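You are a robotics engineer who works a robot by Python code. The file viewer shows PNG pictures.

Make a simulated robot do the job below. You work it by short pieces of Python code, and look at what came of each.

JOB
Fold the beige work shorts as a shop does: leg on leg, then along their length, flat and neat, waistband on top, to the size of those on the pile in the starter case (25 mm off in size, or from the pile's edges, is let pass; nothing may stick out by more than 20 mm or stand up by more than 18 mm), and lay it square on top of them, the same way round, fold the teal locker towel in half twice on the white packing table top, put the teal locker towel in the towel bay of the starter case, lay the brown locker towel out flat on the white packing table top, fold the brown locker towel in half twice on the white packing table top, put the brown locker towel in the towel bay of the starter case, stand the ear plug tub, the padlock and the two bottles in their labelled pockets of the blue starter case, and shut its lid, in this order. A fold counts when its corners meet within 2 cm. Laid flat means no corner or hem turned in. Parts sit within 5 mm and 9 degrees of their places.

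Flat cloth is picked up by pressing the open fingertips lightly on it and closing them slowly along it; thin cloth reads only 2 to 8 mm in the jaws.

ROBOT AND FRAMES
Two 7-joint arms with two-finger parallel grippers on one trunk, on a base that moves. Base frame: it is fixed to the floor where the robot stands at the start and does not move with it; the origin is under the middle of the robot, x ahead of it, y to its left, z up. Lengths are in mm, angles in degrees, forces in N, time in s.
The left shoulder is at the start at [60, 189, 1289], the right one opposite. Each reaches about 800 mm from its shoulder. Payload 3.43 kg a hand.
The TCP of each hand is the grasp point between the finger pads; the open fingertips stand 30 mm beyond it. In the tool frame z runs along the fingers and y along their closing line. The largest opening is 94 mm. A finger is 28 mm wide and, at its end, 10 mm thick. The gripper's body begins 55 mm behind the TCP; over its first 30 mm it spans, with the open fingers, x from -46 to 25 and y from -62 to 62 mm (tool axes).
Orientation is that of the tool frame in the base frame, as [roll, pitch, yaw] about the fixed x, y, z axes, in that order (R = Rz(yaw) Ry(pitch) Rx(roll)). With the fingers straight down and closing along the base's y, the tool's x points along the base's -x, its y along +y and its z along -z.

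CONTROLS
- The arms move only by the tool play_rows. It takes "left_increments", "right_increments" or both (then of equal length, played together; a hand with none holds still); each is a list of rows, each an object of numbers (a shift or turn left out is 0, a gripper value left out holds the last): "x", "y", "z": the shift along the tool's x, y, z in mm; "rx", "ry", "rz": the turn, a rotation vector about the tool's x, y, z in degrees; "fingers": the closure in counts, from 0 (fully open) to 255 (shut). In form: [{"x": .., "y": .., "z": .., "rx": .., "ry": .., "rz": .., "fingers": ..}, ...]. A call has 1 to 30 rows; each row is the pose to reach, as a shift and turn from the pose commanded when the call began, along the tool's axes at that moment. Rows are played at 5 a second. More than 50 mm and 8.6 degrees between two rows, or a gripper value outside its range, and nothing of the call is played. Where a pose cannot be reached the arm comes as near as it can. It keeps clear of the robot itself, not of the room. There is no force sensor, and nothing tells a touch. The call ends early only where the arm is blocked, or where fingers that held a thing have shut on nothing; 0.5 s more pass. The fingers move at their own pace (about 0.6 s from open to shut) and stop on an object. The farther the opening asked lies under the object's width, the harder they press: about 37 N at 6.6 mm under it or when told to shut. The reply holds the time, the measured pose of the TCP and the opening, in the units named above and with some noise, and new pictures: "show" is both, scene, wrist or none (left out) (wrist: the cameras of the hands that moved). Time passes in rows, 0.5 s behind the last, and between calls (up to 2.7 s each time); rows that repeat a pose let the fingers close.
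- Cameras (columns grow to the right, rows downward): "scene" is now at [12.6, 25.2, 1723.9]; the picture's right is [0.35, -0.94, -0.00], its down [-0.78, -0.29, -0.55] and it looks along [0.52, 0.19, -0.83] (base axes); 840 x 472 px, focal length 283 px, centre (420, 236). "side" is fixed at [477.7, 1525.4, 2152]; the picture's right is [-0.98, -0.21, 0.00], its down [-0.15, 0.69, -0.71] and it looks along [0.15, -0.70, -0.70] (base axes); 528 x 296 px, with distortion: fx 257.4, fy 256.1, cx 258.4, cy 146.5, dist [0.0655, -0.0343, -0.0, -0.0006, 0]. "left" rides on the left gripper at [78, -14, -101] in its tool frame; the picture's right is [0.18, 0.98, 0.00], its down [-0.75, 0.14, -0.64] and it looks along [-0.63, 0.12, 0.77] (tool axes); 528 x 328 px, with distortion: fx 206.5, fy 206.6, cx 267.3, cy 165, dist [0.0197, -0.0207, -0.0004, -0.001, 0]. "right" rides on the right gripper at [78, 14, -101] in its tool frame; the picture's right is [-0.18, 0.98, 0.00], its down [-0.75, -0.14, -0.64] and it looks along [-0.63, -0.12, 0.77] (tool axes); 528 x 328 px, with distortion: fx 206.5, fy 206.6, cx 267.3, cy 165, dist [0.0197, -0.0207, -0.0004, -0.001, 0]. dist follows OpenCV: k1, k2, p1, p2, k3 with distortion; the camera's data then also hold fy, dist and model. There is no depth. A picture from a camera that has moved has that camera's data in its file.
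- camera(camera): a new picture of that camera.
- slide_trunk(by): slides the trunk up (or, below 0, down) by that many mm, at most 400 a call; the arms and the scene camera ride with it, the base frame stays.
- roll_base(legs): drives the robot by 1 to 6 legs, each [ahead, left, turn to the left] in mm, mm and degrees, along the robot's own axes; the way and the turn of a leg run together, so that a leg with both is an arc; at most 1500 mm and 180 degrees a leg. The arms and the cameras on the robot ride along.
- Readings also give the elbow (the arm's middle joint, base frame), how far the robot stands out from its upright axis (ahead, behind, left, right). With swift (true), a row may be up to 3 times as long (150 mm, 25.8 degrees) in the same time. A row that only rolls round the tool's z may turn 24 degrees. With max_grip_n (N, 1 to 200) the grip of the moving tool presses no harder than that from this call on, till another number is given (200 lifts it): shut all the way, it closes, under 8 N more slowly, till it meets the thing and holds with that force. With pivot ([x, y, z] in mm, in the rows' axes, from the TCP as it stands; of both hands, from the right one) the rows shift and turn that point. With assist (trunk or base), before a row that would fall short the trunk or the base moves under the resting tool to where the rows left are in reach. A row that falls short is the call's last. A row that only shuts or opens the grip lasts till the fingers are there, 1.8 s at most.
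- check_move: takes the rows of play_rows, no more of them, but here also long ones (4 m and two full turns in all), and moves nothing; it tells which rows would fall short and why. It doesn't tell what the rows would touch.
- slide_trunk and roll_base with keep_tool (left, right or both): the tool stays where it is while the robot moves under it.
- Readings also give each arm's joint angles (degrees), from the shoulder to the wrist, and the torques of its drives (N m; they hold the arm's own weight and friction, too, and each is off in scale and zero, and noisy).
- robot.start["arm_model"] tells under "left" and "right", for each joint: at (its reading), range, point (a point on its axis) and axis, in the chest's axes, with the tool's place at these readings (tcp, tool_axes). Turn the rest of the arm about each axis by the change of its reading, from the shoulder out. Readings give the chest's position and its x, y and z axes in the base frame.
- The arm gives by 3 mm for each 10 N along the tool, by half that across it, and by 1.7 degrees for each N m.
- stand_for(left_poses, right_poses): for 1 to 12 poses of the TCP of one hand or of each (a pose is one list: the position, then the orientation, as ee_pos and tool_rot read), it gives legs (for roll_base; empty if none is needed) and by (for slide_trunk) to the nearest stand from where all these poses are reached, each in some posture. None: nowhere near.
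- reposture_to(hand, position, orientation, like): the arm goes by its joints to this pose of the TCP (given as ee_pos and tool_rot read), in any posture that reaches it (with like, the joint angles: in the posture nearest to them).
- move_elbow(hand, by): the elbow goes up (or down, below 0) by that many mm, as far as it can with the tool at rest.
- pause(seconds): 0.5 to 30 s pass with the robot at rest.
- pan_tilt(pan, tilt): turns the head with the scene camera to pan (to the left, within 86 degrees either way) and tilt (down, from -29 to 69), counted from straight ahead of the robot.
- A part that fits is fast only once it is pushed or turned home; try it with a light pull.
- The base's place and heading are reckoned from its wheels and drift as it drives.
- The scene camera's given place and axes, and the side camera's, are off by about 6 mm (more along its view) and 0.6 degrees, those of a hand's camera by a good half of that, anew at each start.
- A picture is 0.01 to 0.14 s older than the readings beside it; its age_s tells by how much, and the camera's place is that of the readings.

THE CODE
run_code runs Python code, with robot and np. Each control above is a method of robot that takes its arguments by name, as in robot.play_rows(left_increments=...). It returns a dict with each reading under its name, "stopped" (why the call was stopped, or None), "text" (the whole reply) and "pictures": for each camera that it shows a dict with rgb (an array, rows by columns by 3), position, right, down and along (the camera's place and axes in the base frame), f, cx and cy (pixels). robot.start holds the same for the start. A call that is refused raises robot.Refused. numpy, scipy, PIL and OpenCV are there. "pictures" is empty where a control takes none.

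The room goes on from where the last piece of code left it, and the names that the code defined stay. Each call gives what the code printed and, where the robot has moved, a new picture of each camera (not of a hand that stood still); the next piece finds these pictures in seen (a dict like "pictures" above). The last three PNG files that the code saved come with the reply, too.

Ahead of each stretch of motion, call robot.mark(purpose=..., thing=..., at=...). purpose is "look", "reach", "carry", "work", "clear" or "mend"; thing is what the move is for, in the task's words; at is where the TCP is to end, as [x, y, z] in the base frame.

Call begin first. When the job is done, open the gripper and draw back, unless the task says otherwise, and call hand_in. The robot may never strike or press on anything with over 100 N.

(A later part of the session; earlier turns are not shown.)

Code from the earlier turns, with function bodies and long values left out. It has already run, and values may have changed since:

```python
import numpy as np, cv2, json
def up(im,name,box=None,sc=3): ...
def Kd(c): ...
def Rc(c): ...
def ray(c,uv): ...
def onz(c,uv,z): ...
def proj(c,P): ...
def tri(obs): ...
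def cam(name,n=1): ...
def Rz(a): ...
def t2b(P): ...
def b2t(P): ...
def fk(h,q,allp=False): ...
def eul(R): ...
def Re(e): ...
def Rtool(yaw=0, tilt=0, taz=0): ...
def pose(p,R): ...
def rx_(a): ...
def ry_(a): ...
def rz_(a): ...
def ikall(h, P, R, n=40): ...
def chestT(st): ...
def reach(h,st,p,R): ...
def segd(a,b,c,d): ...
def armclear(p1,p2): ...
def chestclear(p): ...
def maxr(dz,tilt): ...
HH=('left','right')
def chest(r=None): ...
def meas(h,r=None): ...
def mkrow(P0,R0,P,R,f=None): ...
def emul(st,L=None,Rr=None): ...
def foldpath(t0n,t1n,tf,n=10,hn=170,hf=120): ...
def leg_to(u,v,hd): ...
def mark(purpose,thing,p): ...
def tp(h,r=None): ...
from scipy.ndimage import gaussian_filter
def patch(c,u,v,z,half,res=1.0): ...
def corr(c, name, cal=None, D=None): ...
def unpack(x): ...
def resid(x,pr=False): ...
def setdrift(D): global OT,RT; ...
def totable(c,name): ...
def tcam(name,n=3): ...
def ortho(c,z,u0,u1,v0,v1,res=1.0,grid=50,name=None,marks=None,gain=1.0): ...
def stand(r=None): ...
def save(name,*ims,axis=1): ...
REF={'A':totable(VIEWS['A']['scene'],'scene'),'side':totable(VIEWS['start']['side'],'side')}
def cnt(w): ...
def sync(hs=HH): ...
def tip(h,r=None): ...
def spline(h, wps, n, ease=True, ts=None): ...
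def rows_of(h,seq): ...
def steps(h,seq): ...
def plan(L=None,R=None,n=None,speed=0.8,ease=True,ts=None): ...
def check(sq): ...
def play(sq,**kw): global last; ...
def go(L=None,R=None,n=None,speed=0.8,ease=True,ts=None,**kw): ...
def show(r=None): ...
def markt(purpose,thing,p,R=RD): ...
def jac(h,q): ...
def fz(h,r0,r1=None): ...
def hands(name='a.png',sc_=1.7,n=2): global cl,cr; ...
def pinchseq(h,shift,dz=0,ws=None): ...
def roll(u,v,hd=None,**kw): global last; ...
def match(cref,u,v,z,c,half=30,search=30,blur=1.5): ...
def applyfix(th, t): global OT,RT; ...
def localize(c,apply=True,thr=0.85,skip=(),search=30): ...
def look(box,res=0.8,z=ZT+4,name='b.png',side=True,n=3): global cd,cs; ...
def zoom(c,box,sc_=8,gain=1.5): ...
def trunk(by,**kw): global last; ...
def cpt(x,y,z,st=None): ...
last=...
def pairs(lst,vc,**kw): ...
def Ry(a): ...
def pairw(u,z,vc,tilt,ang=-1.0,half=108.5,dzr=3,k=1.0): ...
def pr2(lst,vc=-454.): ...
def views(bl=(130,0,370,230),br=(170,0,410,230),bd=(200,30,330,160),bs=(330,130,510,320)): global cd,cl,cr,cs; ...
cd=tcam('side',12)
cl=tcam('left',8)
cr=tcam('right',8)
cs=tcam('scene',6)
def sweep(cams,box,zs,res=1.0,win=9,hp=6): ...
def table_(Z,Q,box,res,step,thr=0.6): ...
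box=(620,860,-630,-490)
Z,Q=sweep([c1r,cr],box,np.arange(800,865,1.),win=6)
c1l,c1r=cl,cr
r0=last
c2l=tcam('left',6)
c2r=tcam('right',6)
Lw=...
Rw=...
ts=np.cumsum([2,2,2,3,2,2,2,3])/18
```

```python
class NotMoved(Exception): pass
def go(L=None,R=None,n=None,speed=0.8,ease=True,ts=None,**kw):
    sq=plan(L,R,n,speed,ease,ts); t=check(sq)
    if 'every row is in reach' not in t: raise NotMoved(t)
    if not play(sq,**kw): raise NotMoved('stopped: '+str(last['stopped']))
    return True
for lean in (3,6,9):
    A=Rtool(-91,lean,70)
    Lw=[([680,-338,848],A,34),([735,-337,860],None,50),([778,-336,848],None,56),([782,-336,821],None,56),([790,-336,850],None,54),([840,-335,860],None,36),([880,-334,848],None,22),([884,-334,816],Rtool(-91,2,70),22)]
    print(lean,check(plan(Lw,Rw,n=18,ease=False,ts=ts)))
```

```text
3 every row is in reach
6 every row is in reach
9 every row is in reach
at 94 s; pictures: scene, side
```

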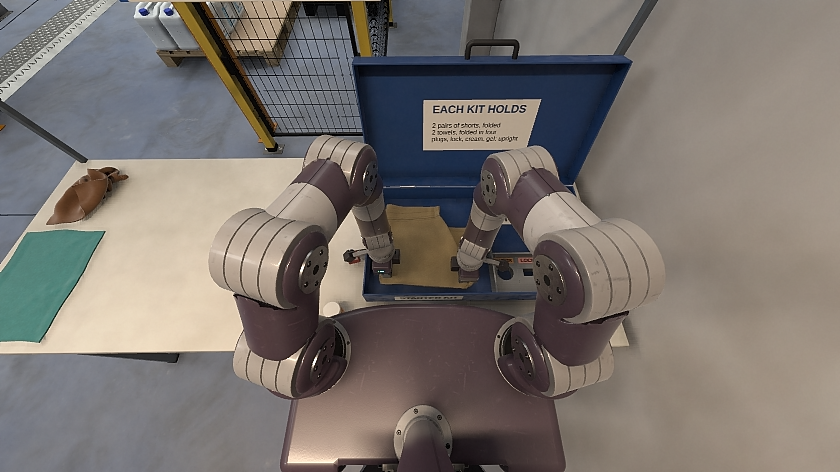

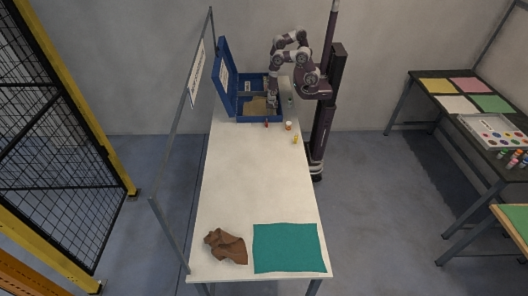

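```python
A=Rtool(-91,6,88); B=Rtool(89,5,-90)
Lw=[([680,-338,848],A,34),([735,-337,860],None,50),([778,-336,848],None,56),([782,-336,822],None,56),([790,-336,850],None,54),([840,-335,860],None,36),([880,-334,848],None,22),([884,-334,817],None,22)]
Rw=[([656,-566,846],B,14),([650,-540,852],None,14),([646,-510,846],None,14),([646,-508,824],None,14),([646,-503,846],None,14),([647,-475,852],None,14),([648,-445,846],None,14),([648,-442,824],None,14)]
markt('work','beige work shorts',[884,-334,820])
go(Lw,Rw,n=18,ease=False,ts=ts); show()
markt('clear','beige work shorts',[850,-330,880])
go([([884,-334,845],),([850,-330,880],)],[([648,-444,846],),([690,-500,885],Rtool(85,7,-90))],n=6); show()
c1l=tcam('left',8);c1r=tcam('right',8);cs=tcam('scene',6);cd=tcam('side',8)
save('a.png',zoom(c1l,(20,0,400,230),2.4,1.8),zoom(c1r,(30,0,410,230),2.4,1.8))
save('b.png',ortho(cs,828,570,980,-700,-260,0.5,20),ortho(cd,828,570,980,-700,-260,0.5,20,gain=1.3))
```

```text
t 98.8 stop None stand [ 349.4 -442.2   -0.3 1232. ]
  left tip [ 885.1 -334.3  823.8] err [ 1.1 -0.3  6.8] z [0.0, 0.11, -0.99] w 22.1 q [-12.1, 85.1, -16.6, 80.8, -11.1, 32.6, -69.1] tq [-1.43, -8.59, -6.07, -1.17, 0.2, -0.57, 0.18]
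  right tip [ 649.  -440.6  828.9] err [1.  1.4 4.9] z [0.01, -0.08, -1.0] w 13.9 q [-41.6, 62.9, 3.9, 116.6, -98.6, 3.8, 51.2] tq [-1.11, -6.58, -2.8, -2.11, -0.25, -0.5, -0.03]
t 100.4 stop None stand [ 349.4 -442.2   -0.3 1232. ]
  left tip [ 850.9 -330.2  879.4] err [ 0.9 -0.2 -0.6] z [0.0, 0.11, -0.99] w 21.8 q [-12.6, 70.6, -14.3, 98.4, -13.2, 27.0, -66.1] tq [-0.5, -15.13, -11.36, -2.31, 0.06, 0.08, -0.03]
  right tip [ 691.3 -499.4  883.1] err [ 1.3  0.6 -1.9] z [-0.0, -0.12, -0.99] w 13.9 q [-30.0, 61.2, -12.4, 129.7, -50.4, 7.6, -5.2] tq [-1.47, -12.45, -4.76, -1.5, -0.2, 0.3, 0.09]
at 100 s; pictures: scene, right, left, side, a.png, b.png
```

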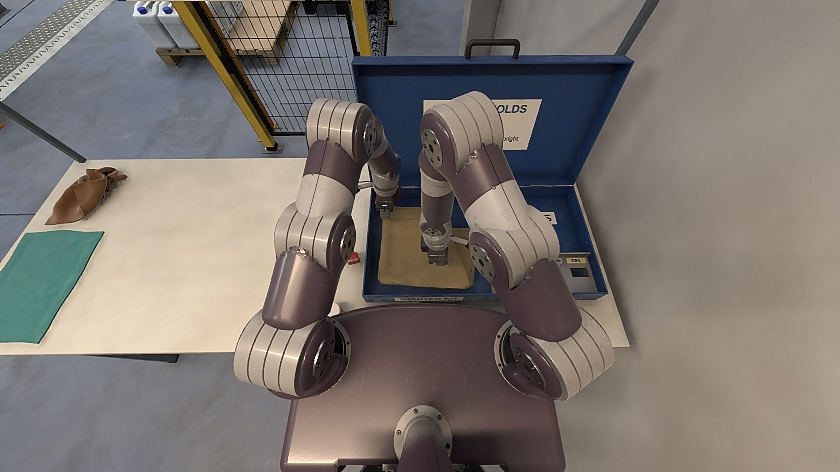

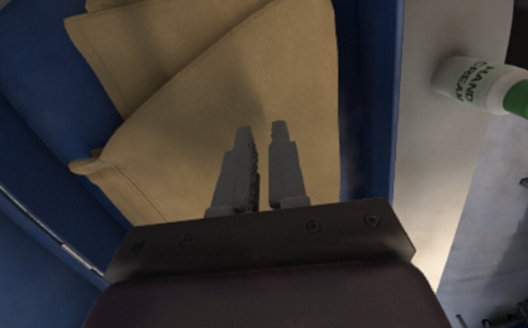

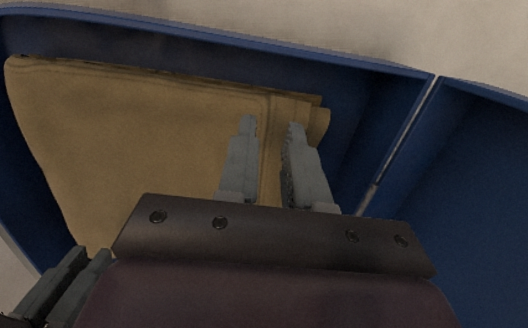

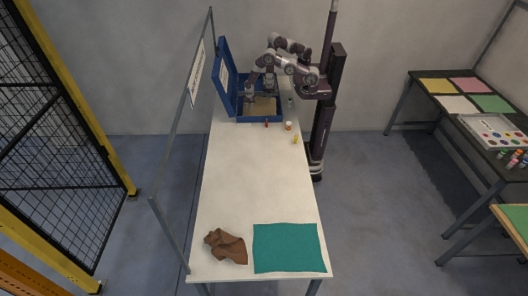

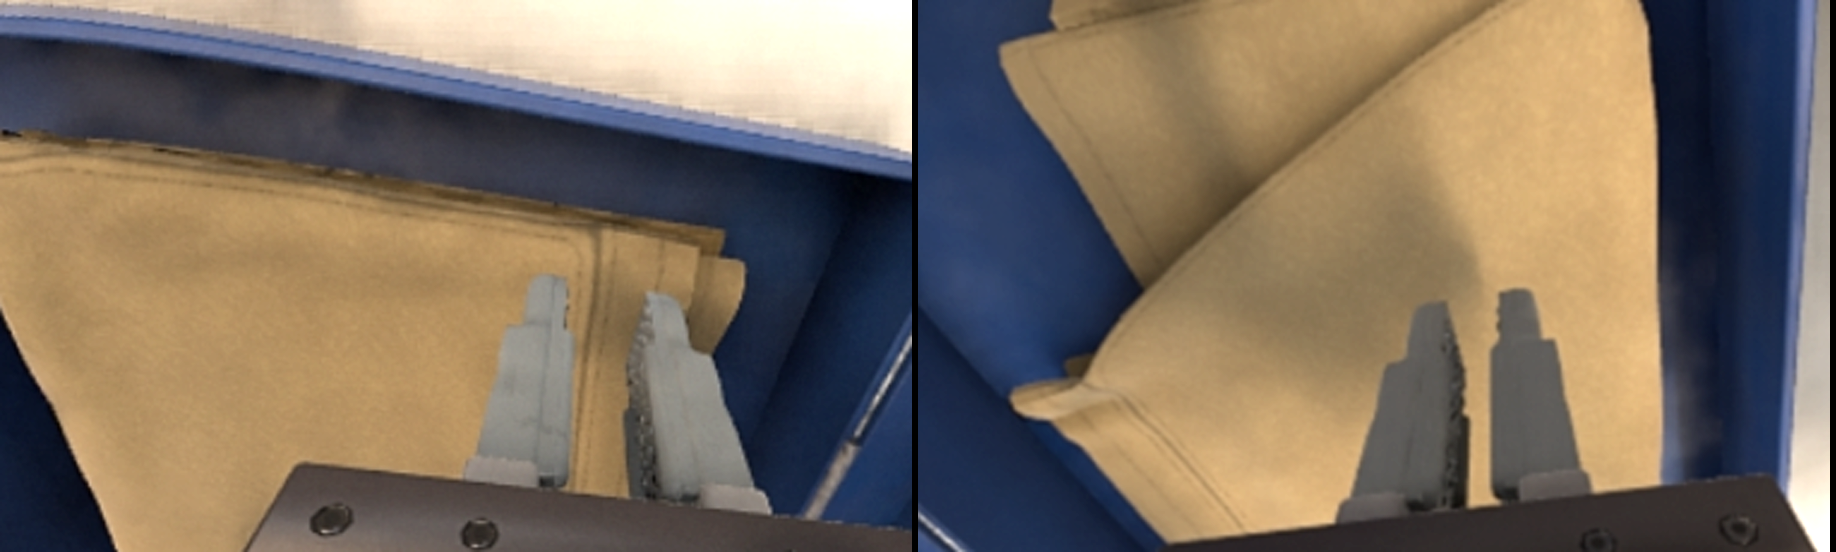

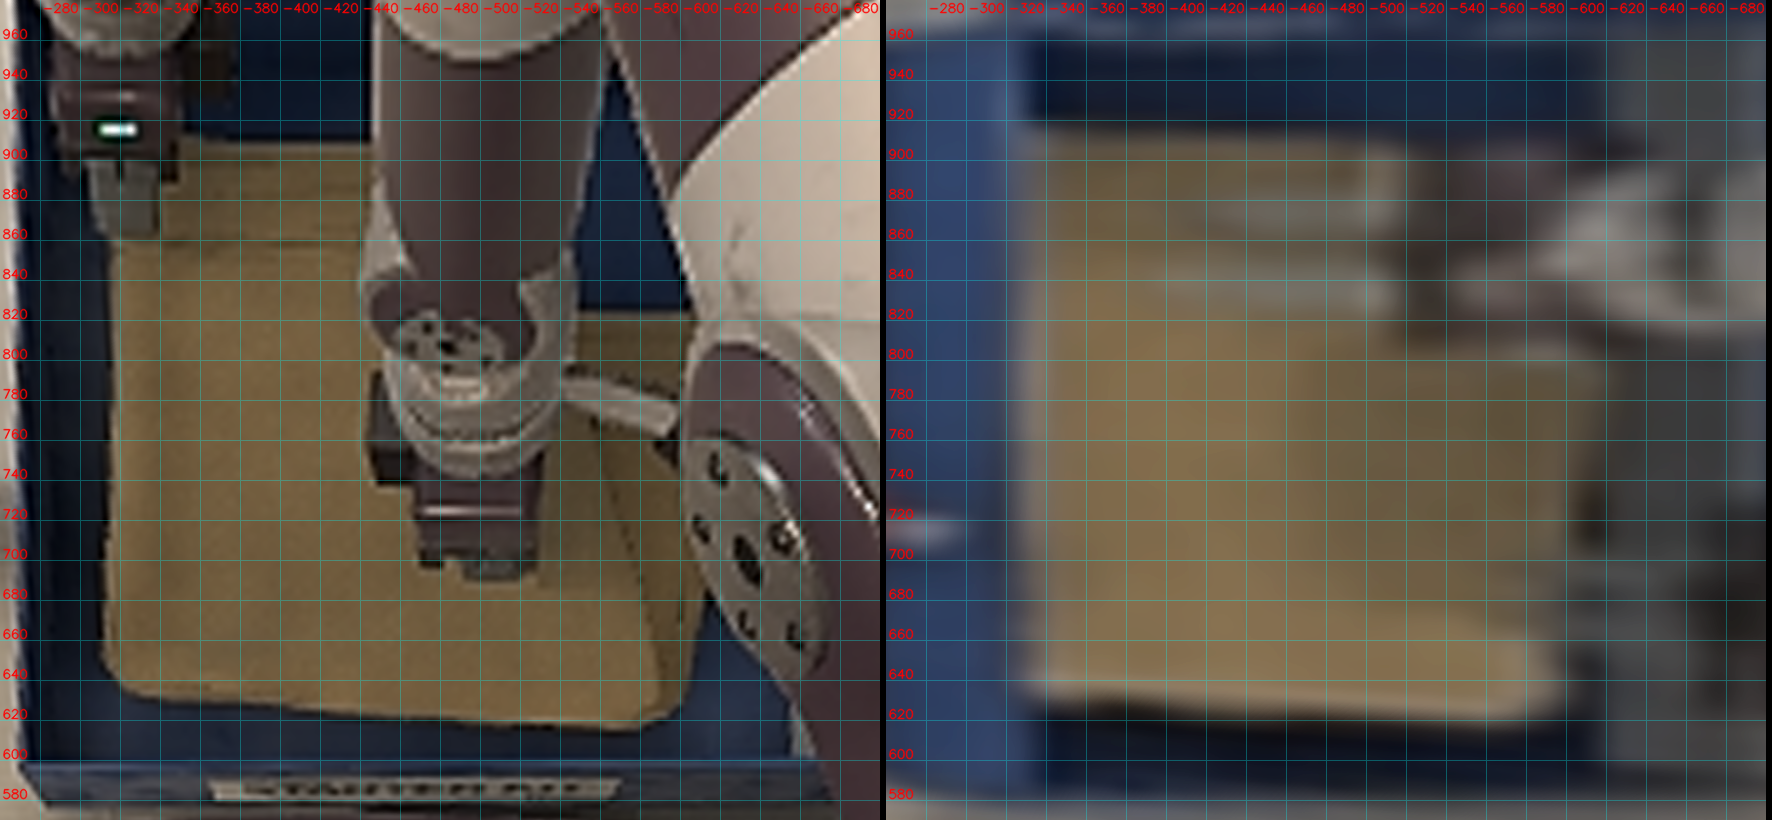

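```python
PILE=np.array([(909,-313),(907,-507),(866,-509),(836,-528),(835,-604),(821,-604),(820,-619),(670,-603),(640,-591),(636,-580),(640,-345),(645,-319)],float)
def outl(im,poly,u1,v1,res,col=(255,0,0)):
    p=np.c_[(v1-poly[:,1])/res,(u1-poly[:,0])/res]
    im=np.ascontiguousarray(im); cv2.polylines(im,[np.round(p*16).astype(np.int32)],True,col,1,cv2.LINE_AA,4); return im
save('a.png',outl(ortho(c1l,822,590,960,-480,-280,0.4,20,gain=1.9),PILE,960,-280,0.4),outl(ortho(c1r,828,590,960,-660,-420,0.4,20,gain=1.7),PILE+[6,0],960,-420,0.4))
save('b.png',outl(ortho(cs,823,590,960,-660,-280,0.45,0),PILE,960,-280,0.45),outl(ortho(REF['D'],811,590,960,-660,-280,0.45,0),PILE,960,-280,0.45))
```

```text
at 100 s; pictures: a.png, b.png
```

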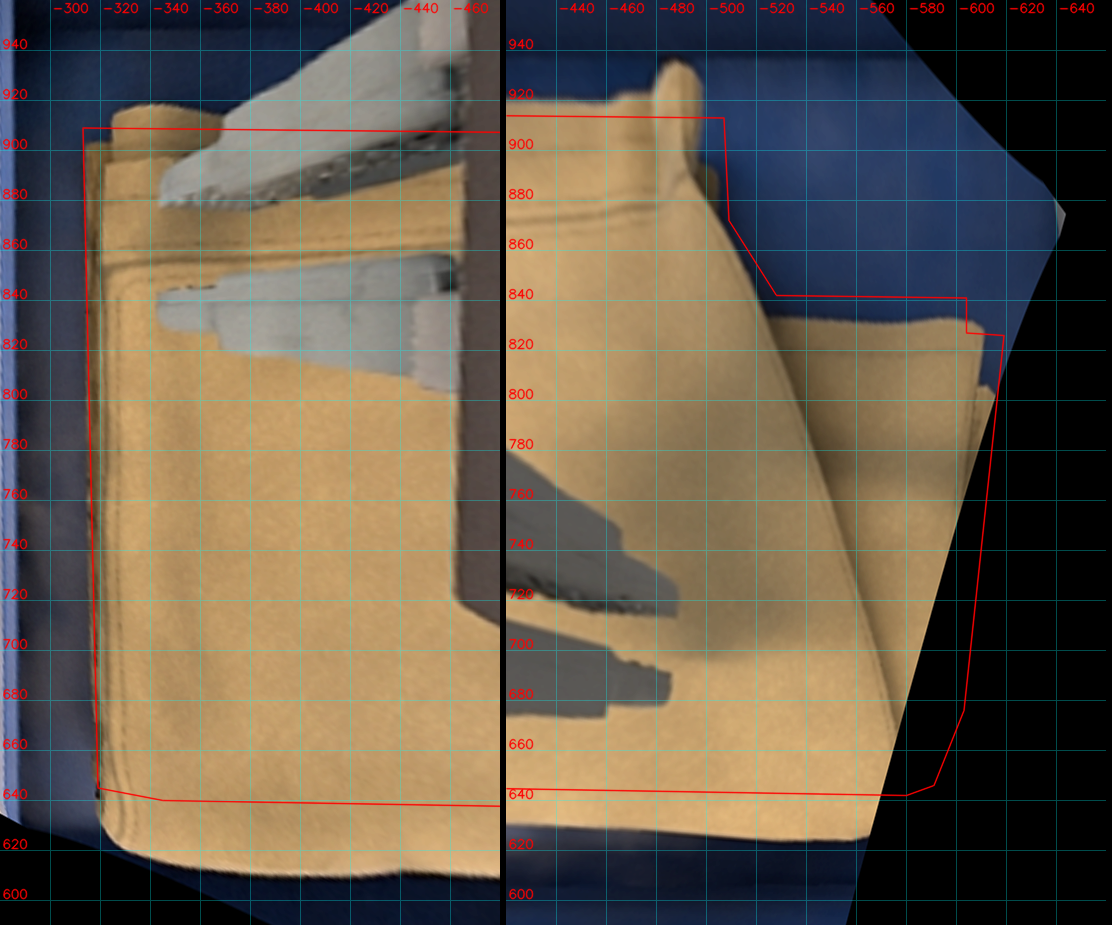

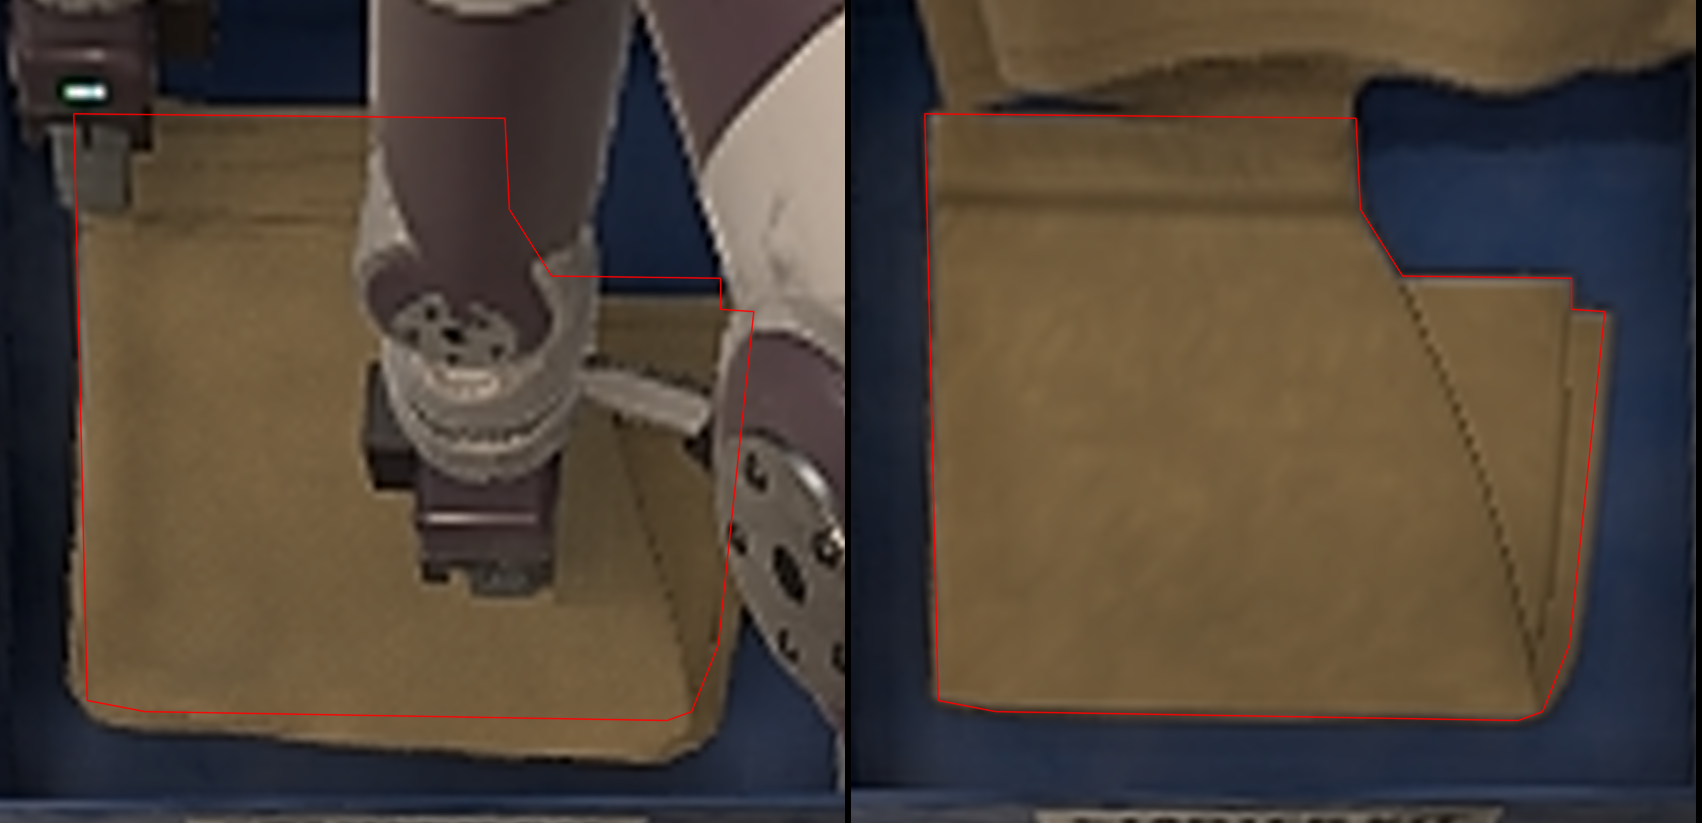

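```python
markt('mend','beige work shorts',[778,-586,818])
r0=last
Lw=[([760,-400,880],Rtool(-91,5,80),6),([682,-484,860],Rtool(-91,3,60),3),([678,-488,826],None,3)]
Rw=[([750,-575,880],Rtool(89,3,-90),5),([778,-586,852],Rtool(89,2,-90),3),([778,-586,816],None,3)]
sq=plan(Lw,Rw,n=11,ts=[0.35,0.7,1],ease=False); print(check(sq))
print(check(plan(Lw+[([678,-488,826],)],Rw+[([806,-584,816],)],n=14,ts=[0.3,0.6,0.8,1],ease=False)))
```

```text
every row is in reach
every row is in reach
at 100 s; pictures: scene, side
```

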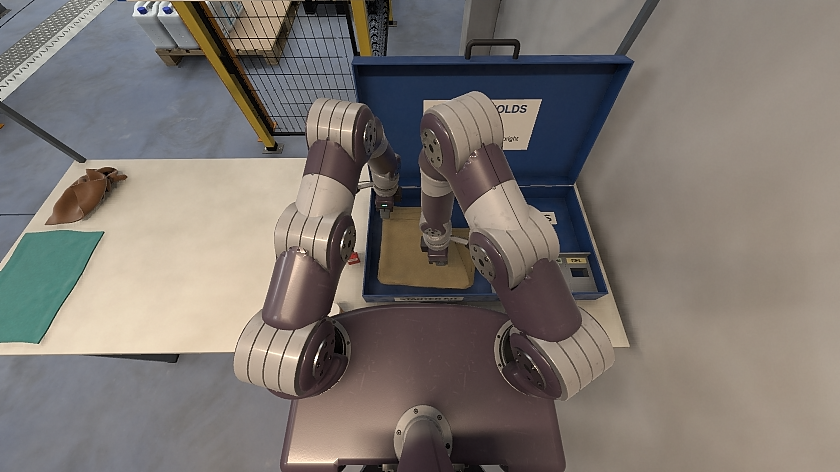

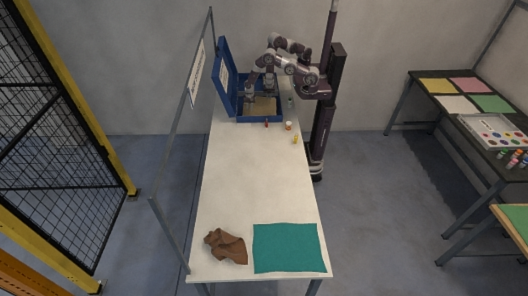

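```python
play(sq); show()
for h in HH: print(h,fz(h,r0))
c1l=tcam('left',4);c1r=tcam('right',4)
save('a.png',outl(ortho(c1r,824,590,960,-680,-440,0.4,20,gain=1.9),PILE+[6,0],960,-440,0.4),zoom(c1r,(100,0,528,230),2.8,1.8))
```

```text
t 103.2 stop None stand [ 349.4 -442.2   -0.3 1232.4]
  left tip [ 678.2 -488.4  827.1] err [ 0.2 -0.4  1.1] z [0.03, 0.04, -1.0] w 3.4 q [-42.8, 66.3, -0.2, 110.0, -33.8, 5.2, -14.0] tq [-0.98, -10.8, -6.05, 0.45, 0.05, -0.06, 0.03]
  right tip [ 780.  -585.7  825.5] err [2.  0.3 9.5] z [0.01, -0.03, -1.0] w 1.4 q [-8.7, 72.9, -11.5, 111.9, -17.5, 6.7, -63.5] tq [-1.54, -2.99, 0.35, 0.37, -0.07, -0.27, -0.01]
left (np.float64(16.100647287802396), [-0.48, 4.33, 5.31, 2.76, -0.01, -0.14, 0.06])
right (np.float64(24.6414670242422), [-0.07, 9.46, 5.11, 1.87, 0.13, -0.57, -0.1])
at 105 s; pictures: scene, right, left, side, a.png
```

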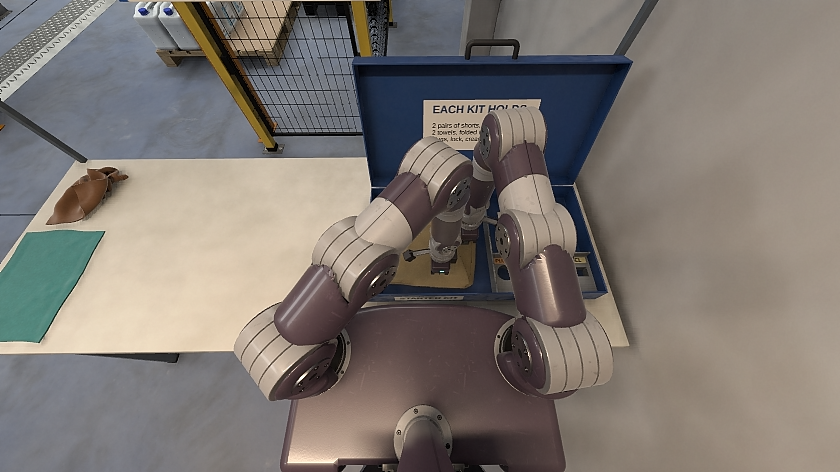

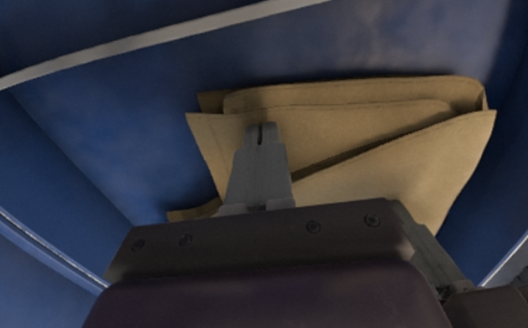

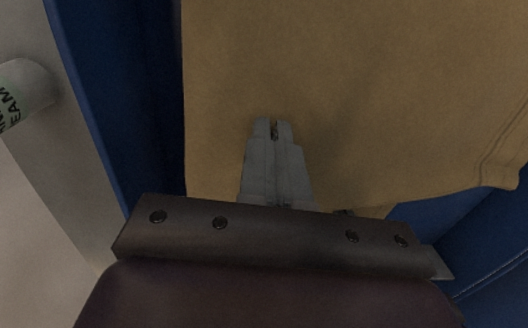

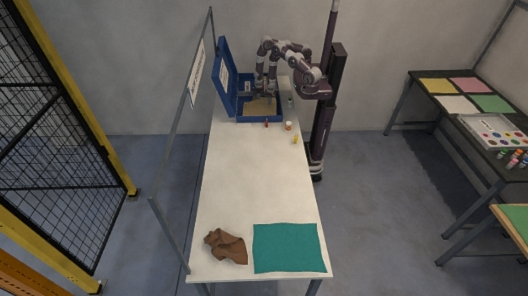

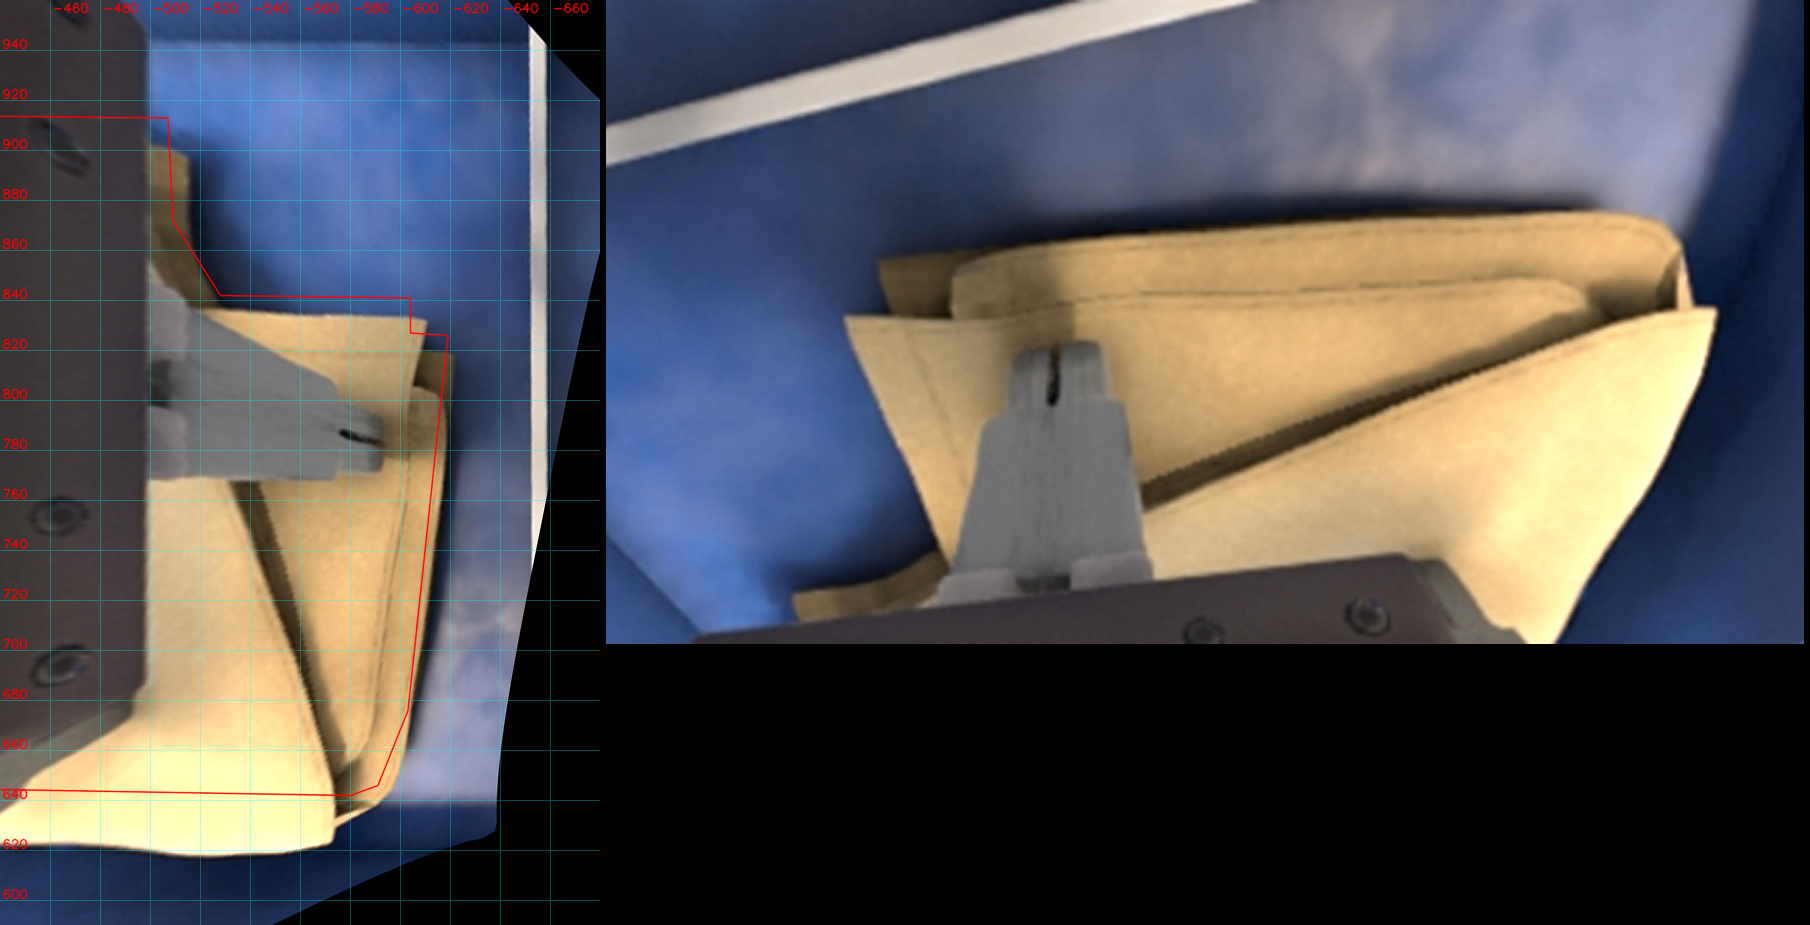

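```python
go([([678,-488,826],),([678,-488,826],)],[([779,-586,821],),([793,-585,821],)],n=5,ease=False,ts=[0.2,1]); show()
cl=tcam('left',4);cr=tcam('right',4)
save('a.png',outl(ortho(c1r,824,590,960,-680,-440,0.4,20,gain=1.7),PILE+[6,0],960,-440,0.4),outl(ortho(cr,824,590,960,-680,-440,0.4,20,gain=1.7),PILE+[6,0],960,-440,0.4))
save('b.png',ortho(c1l,828,590,960,-600,-380,0.4,20,gain=2),ortho(cl,828,590,960,-600,-380,0.4,20,gain=2))
```

```text
t 108.9 stop None stand [ 349.3 -442.2   -0.3 1232.1]
  left tip [ 678.4 -488.8  827.6] err [ 0.4 -0.8  1.6] z [0.03, 0.04, -1.0] w 3.1 q [-42.8, 66.1, -0.2, 110.1, -34.0, 5.2, -13.8] tq [-1.48, -11.22, -5.96, -0.08, -0.04, 0.16, 0.02]
  right tip [ 789.1 -584.4  826.2] err [-3.9  0.6  5.2] z [-0.01, -0.04, -1.0] w 2.7 q [-8.7, 73.8, -12.3, 108.9, -11.1, 10.6, -70.1] tq [-0.8, -10.65, -6.13, -5.29, -0.21, -2.26, 0.09]
at 109 s; pictures: scene, right, side, a.png, b.png
```

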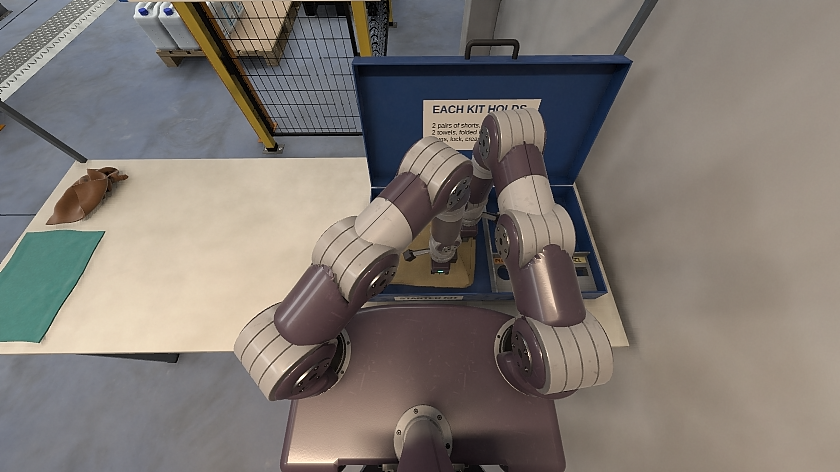

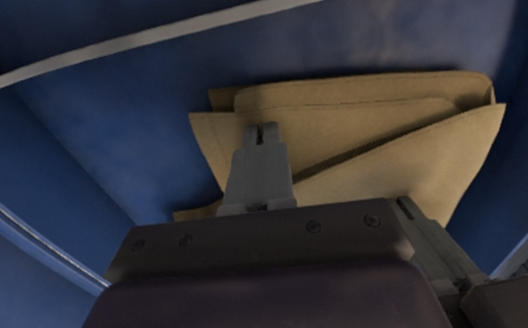

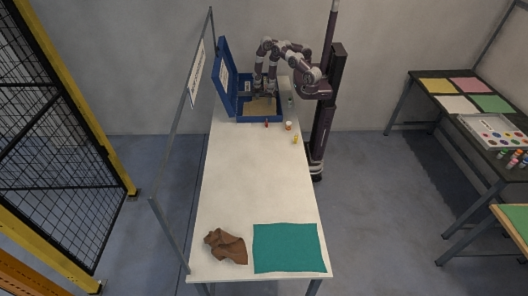

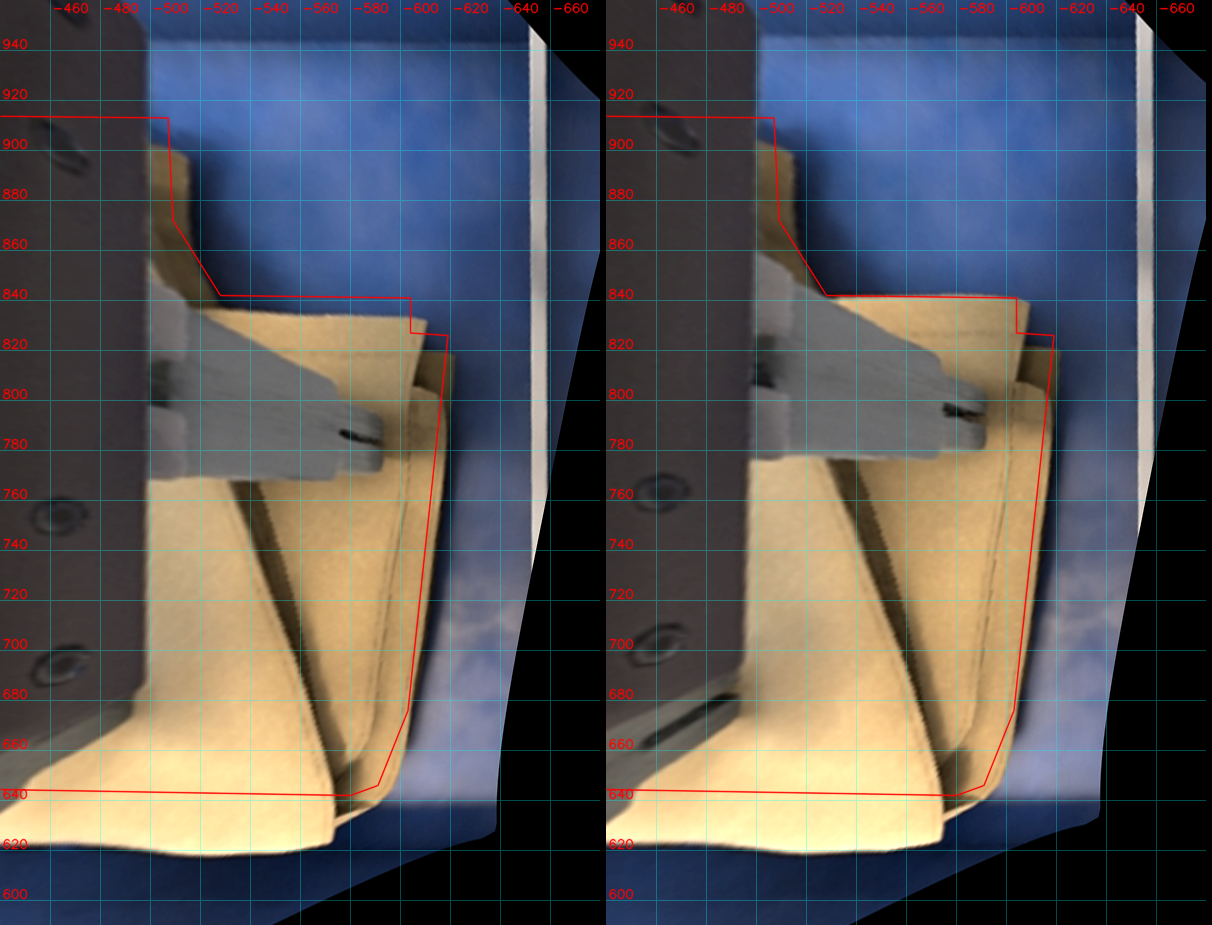

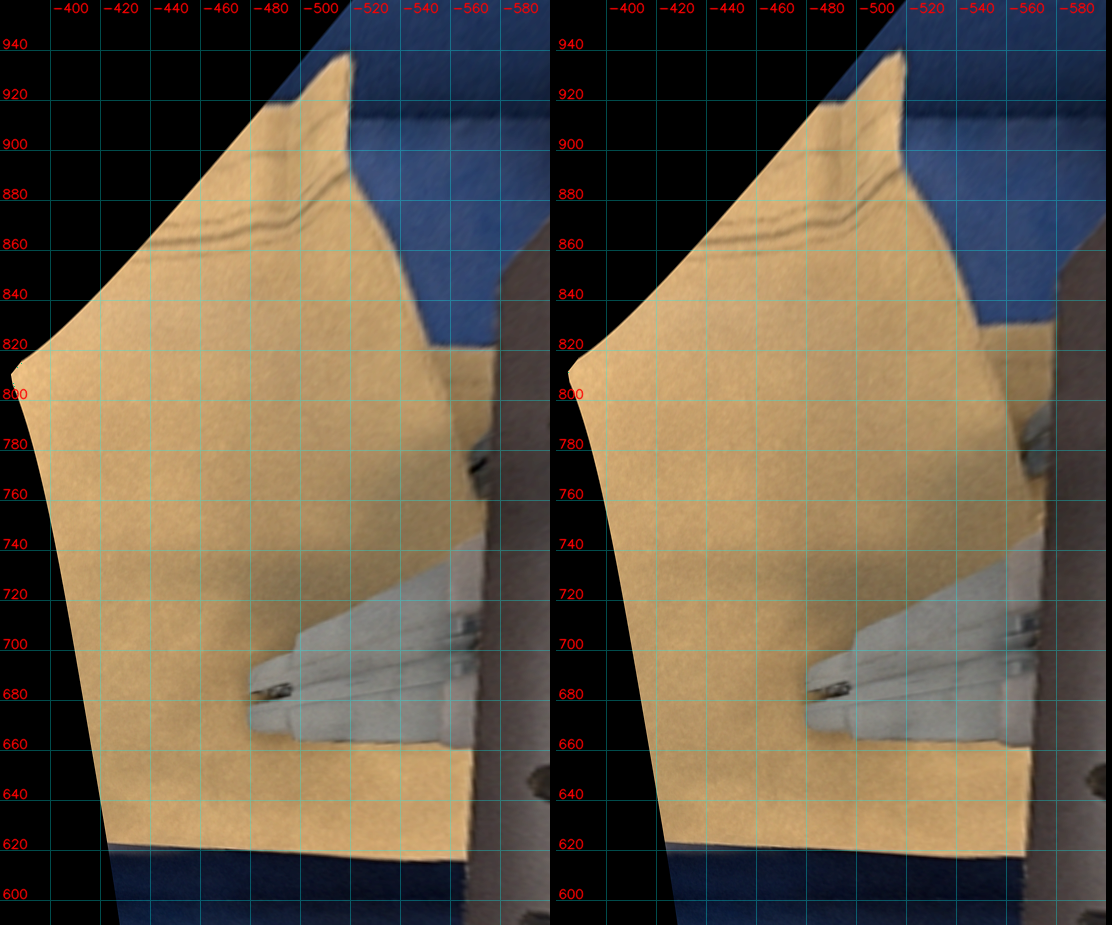

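```python
markt('mend','beige work shorts',[793,-612,818])
r0=last
go(None,[([790,-588,838],),([770,-612,842],),([764,-615,816],)],n=6,ease=False,ts=[0.3,0.6,1]); show()
c1r=tcam('right',4)
save('a.png',outl(ortho(c1r,822,590,960,-680,-440,0.4,20,gain=1.7),PILE+[6,0],960,-440,0.4),zoom(c1r,(100,0,528,230),2.8,1.8))
```

```text
t 110.9 stop None stand [ 349.4 -442.2   -0.3 1232.4]
  left tip [ 678.5 -488.7  827.3] err [ 0.5 -0.7  1.3] z [0.03, 0.04, -1.0] w 3.1 q [-42.8, 66.2, -0.1, 110.0, -33.9, 5.2, -13.9] tq [-1.06, -11.0, -6.9, 0.4, 0.08, 0.14, -0.06]
  right tip [ 764.8 -613.9  824.9] err [0.8 1.1 8.9] z [0.01, -0.03, -1.0] w 1.7 q [-4.3, 70.1, -7.1, 114.0, -32.9, 3.1, -51.9] tq [-1.18, -2.83, 0.69, 0.45, -0.16, 0.24, -0.03]
at 112 s; pictures: scene, right, side, a.png
```

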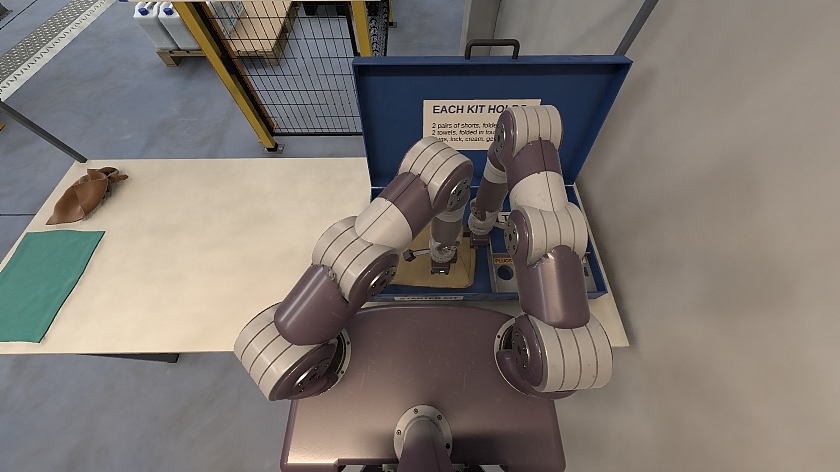

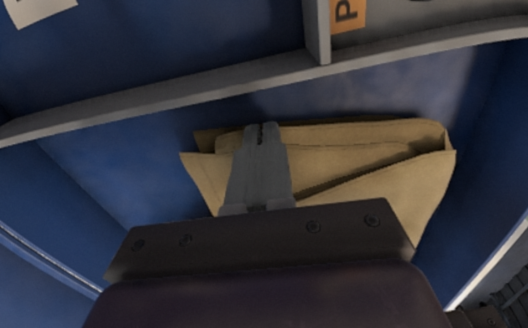

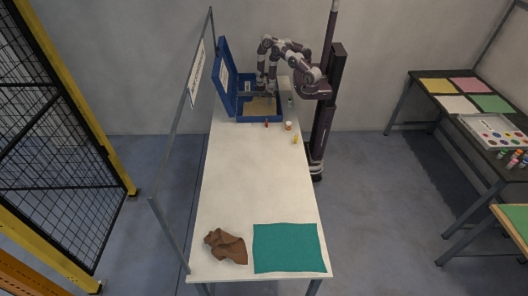

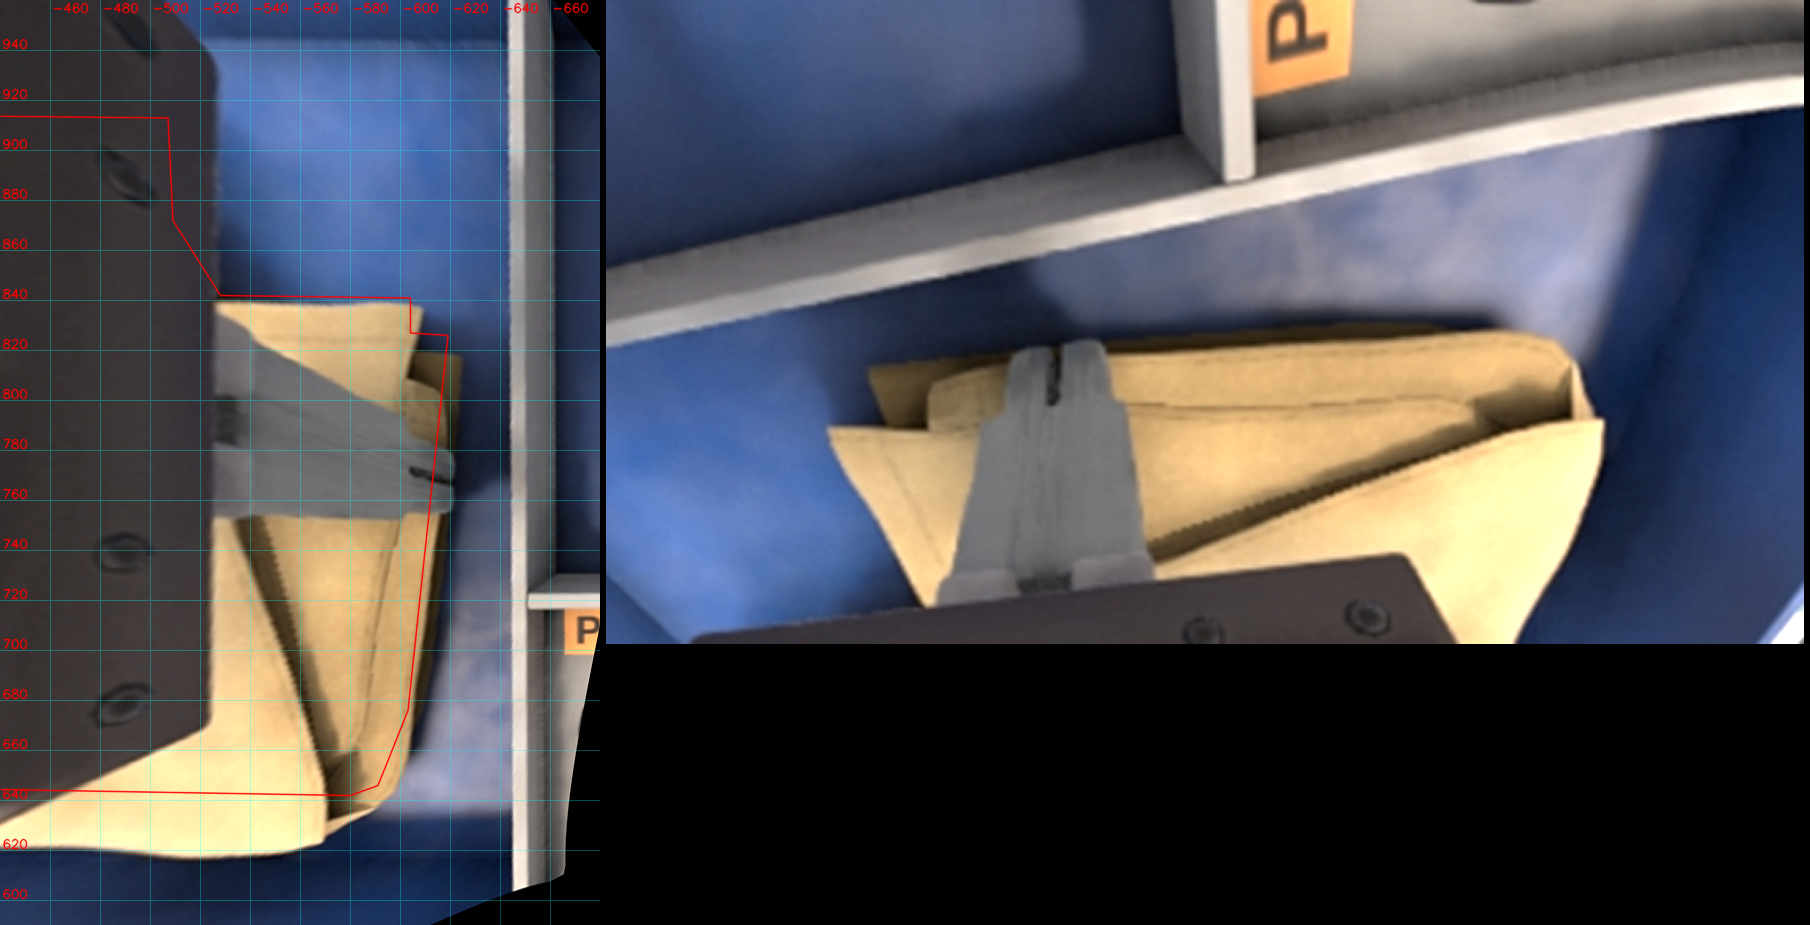

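```python
go(None,[([765,-614,820.5],),([785,-611,820.5],)],n=6,ease=False,ts=[0.17,1]); show()
cl=tcam('left',4);cr=tcam('right',4)
save('a.png',outl(ortho(c1r,822,590,960,-680,-440,0.4,20,gain=1.7),PILE+[6,0],960,-440,0.4),outl(ortho(cr,822,590,960,-680,-440,0.4,20,gain=1.7),PILE+[6,0],960,-440,0.4),ortho(cl,828,590,960,-600,-380,0.4,20,gain=2))
```

```text
t 116.2 stop None stand [ 349.4 -442.2   -0.3 1232. ]
  left tip [ 678.5 -488.8  827.6] err [ 0.5 -0.8  1.6] z [0.03, 0.04, -1.0] w 3.1 q [-42.8, 66.1, -0.1, 110.0, -34.0, 5.2, -13.8] tq [-1.31, -11.11, -6.22, 0.73, -0.05, 0.13, 0.06]
  right tip [ 778.9 -610.5  825.3] err [-6.1  0.5  4.8] z [-0.01, -0.03, -1.0] w 3.1 q [-4.8, 72.2, -10.1, 111.1, -13.5, 7.6, -71.3] tq [-0.33, -10.84, -6.37, -5.73, 0.0, -2.53, 0.22]
at 118 s; pictures: scene, right, side, a.png
```

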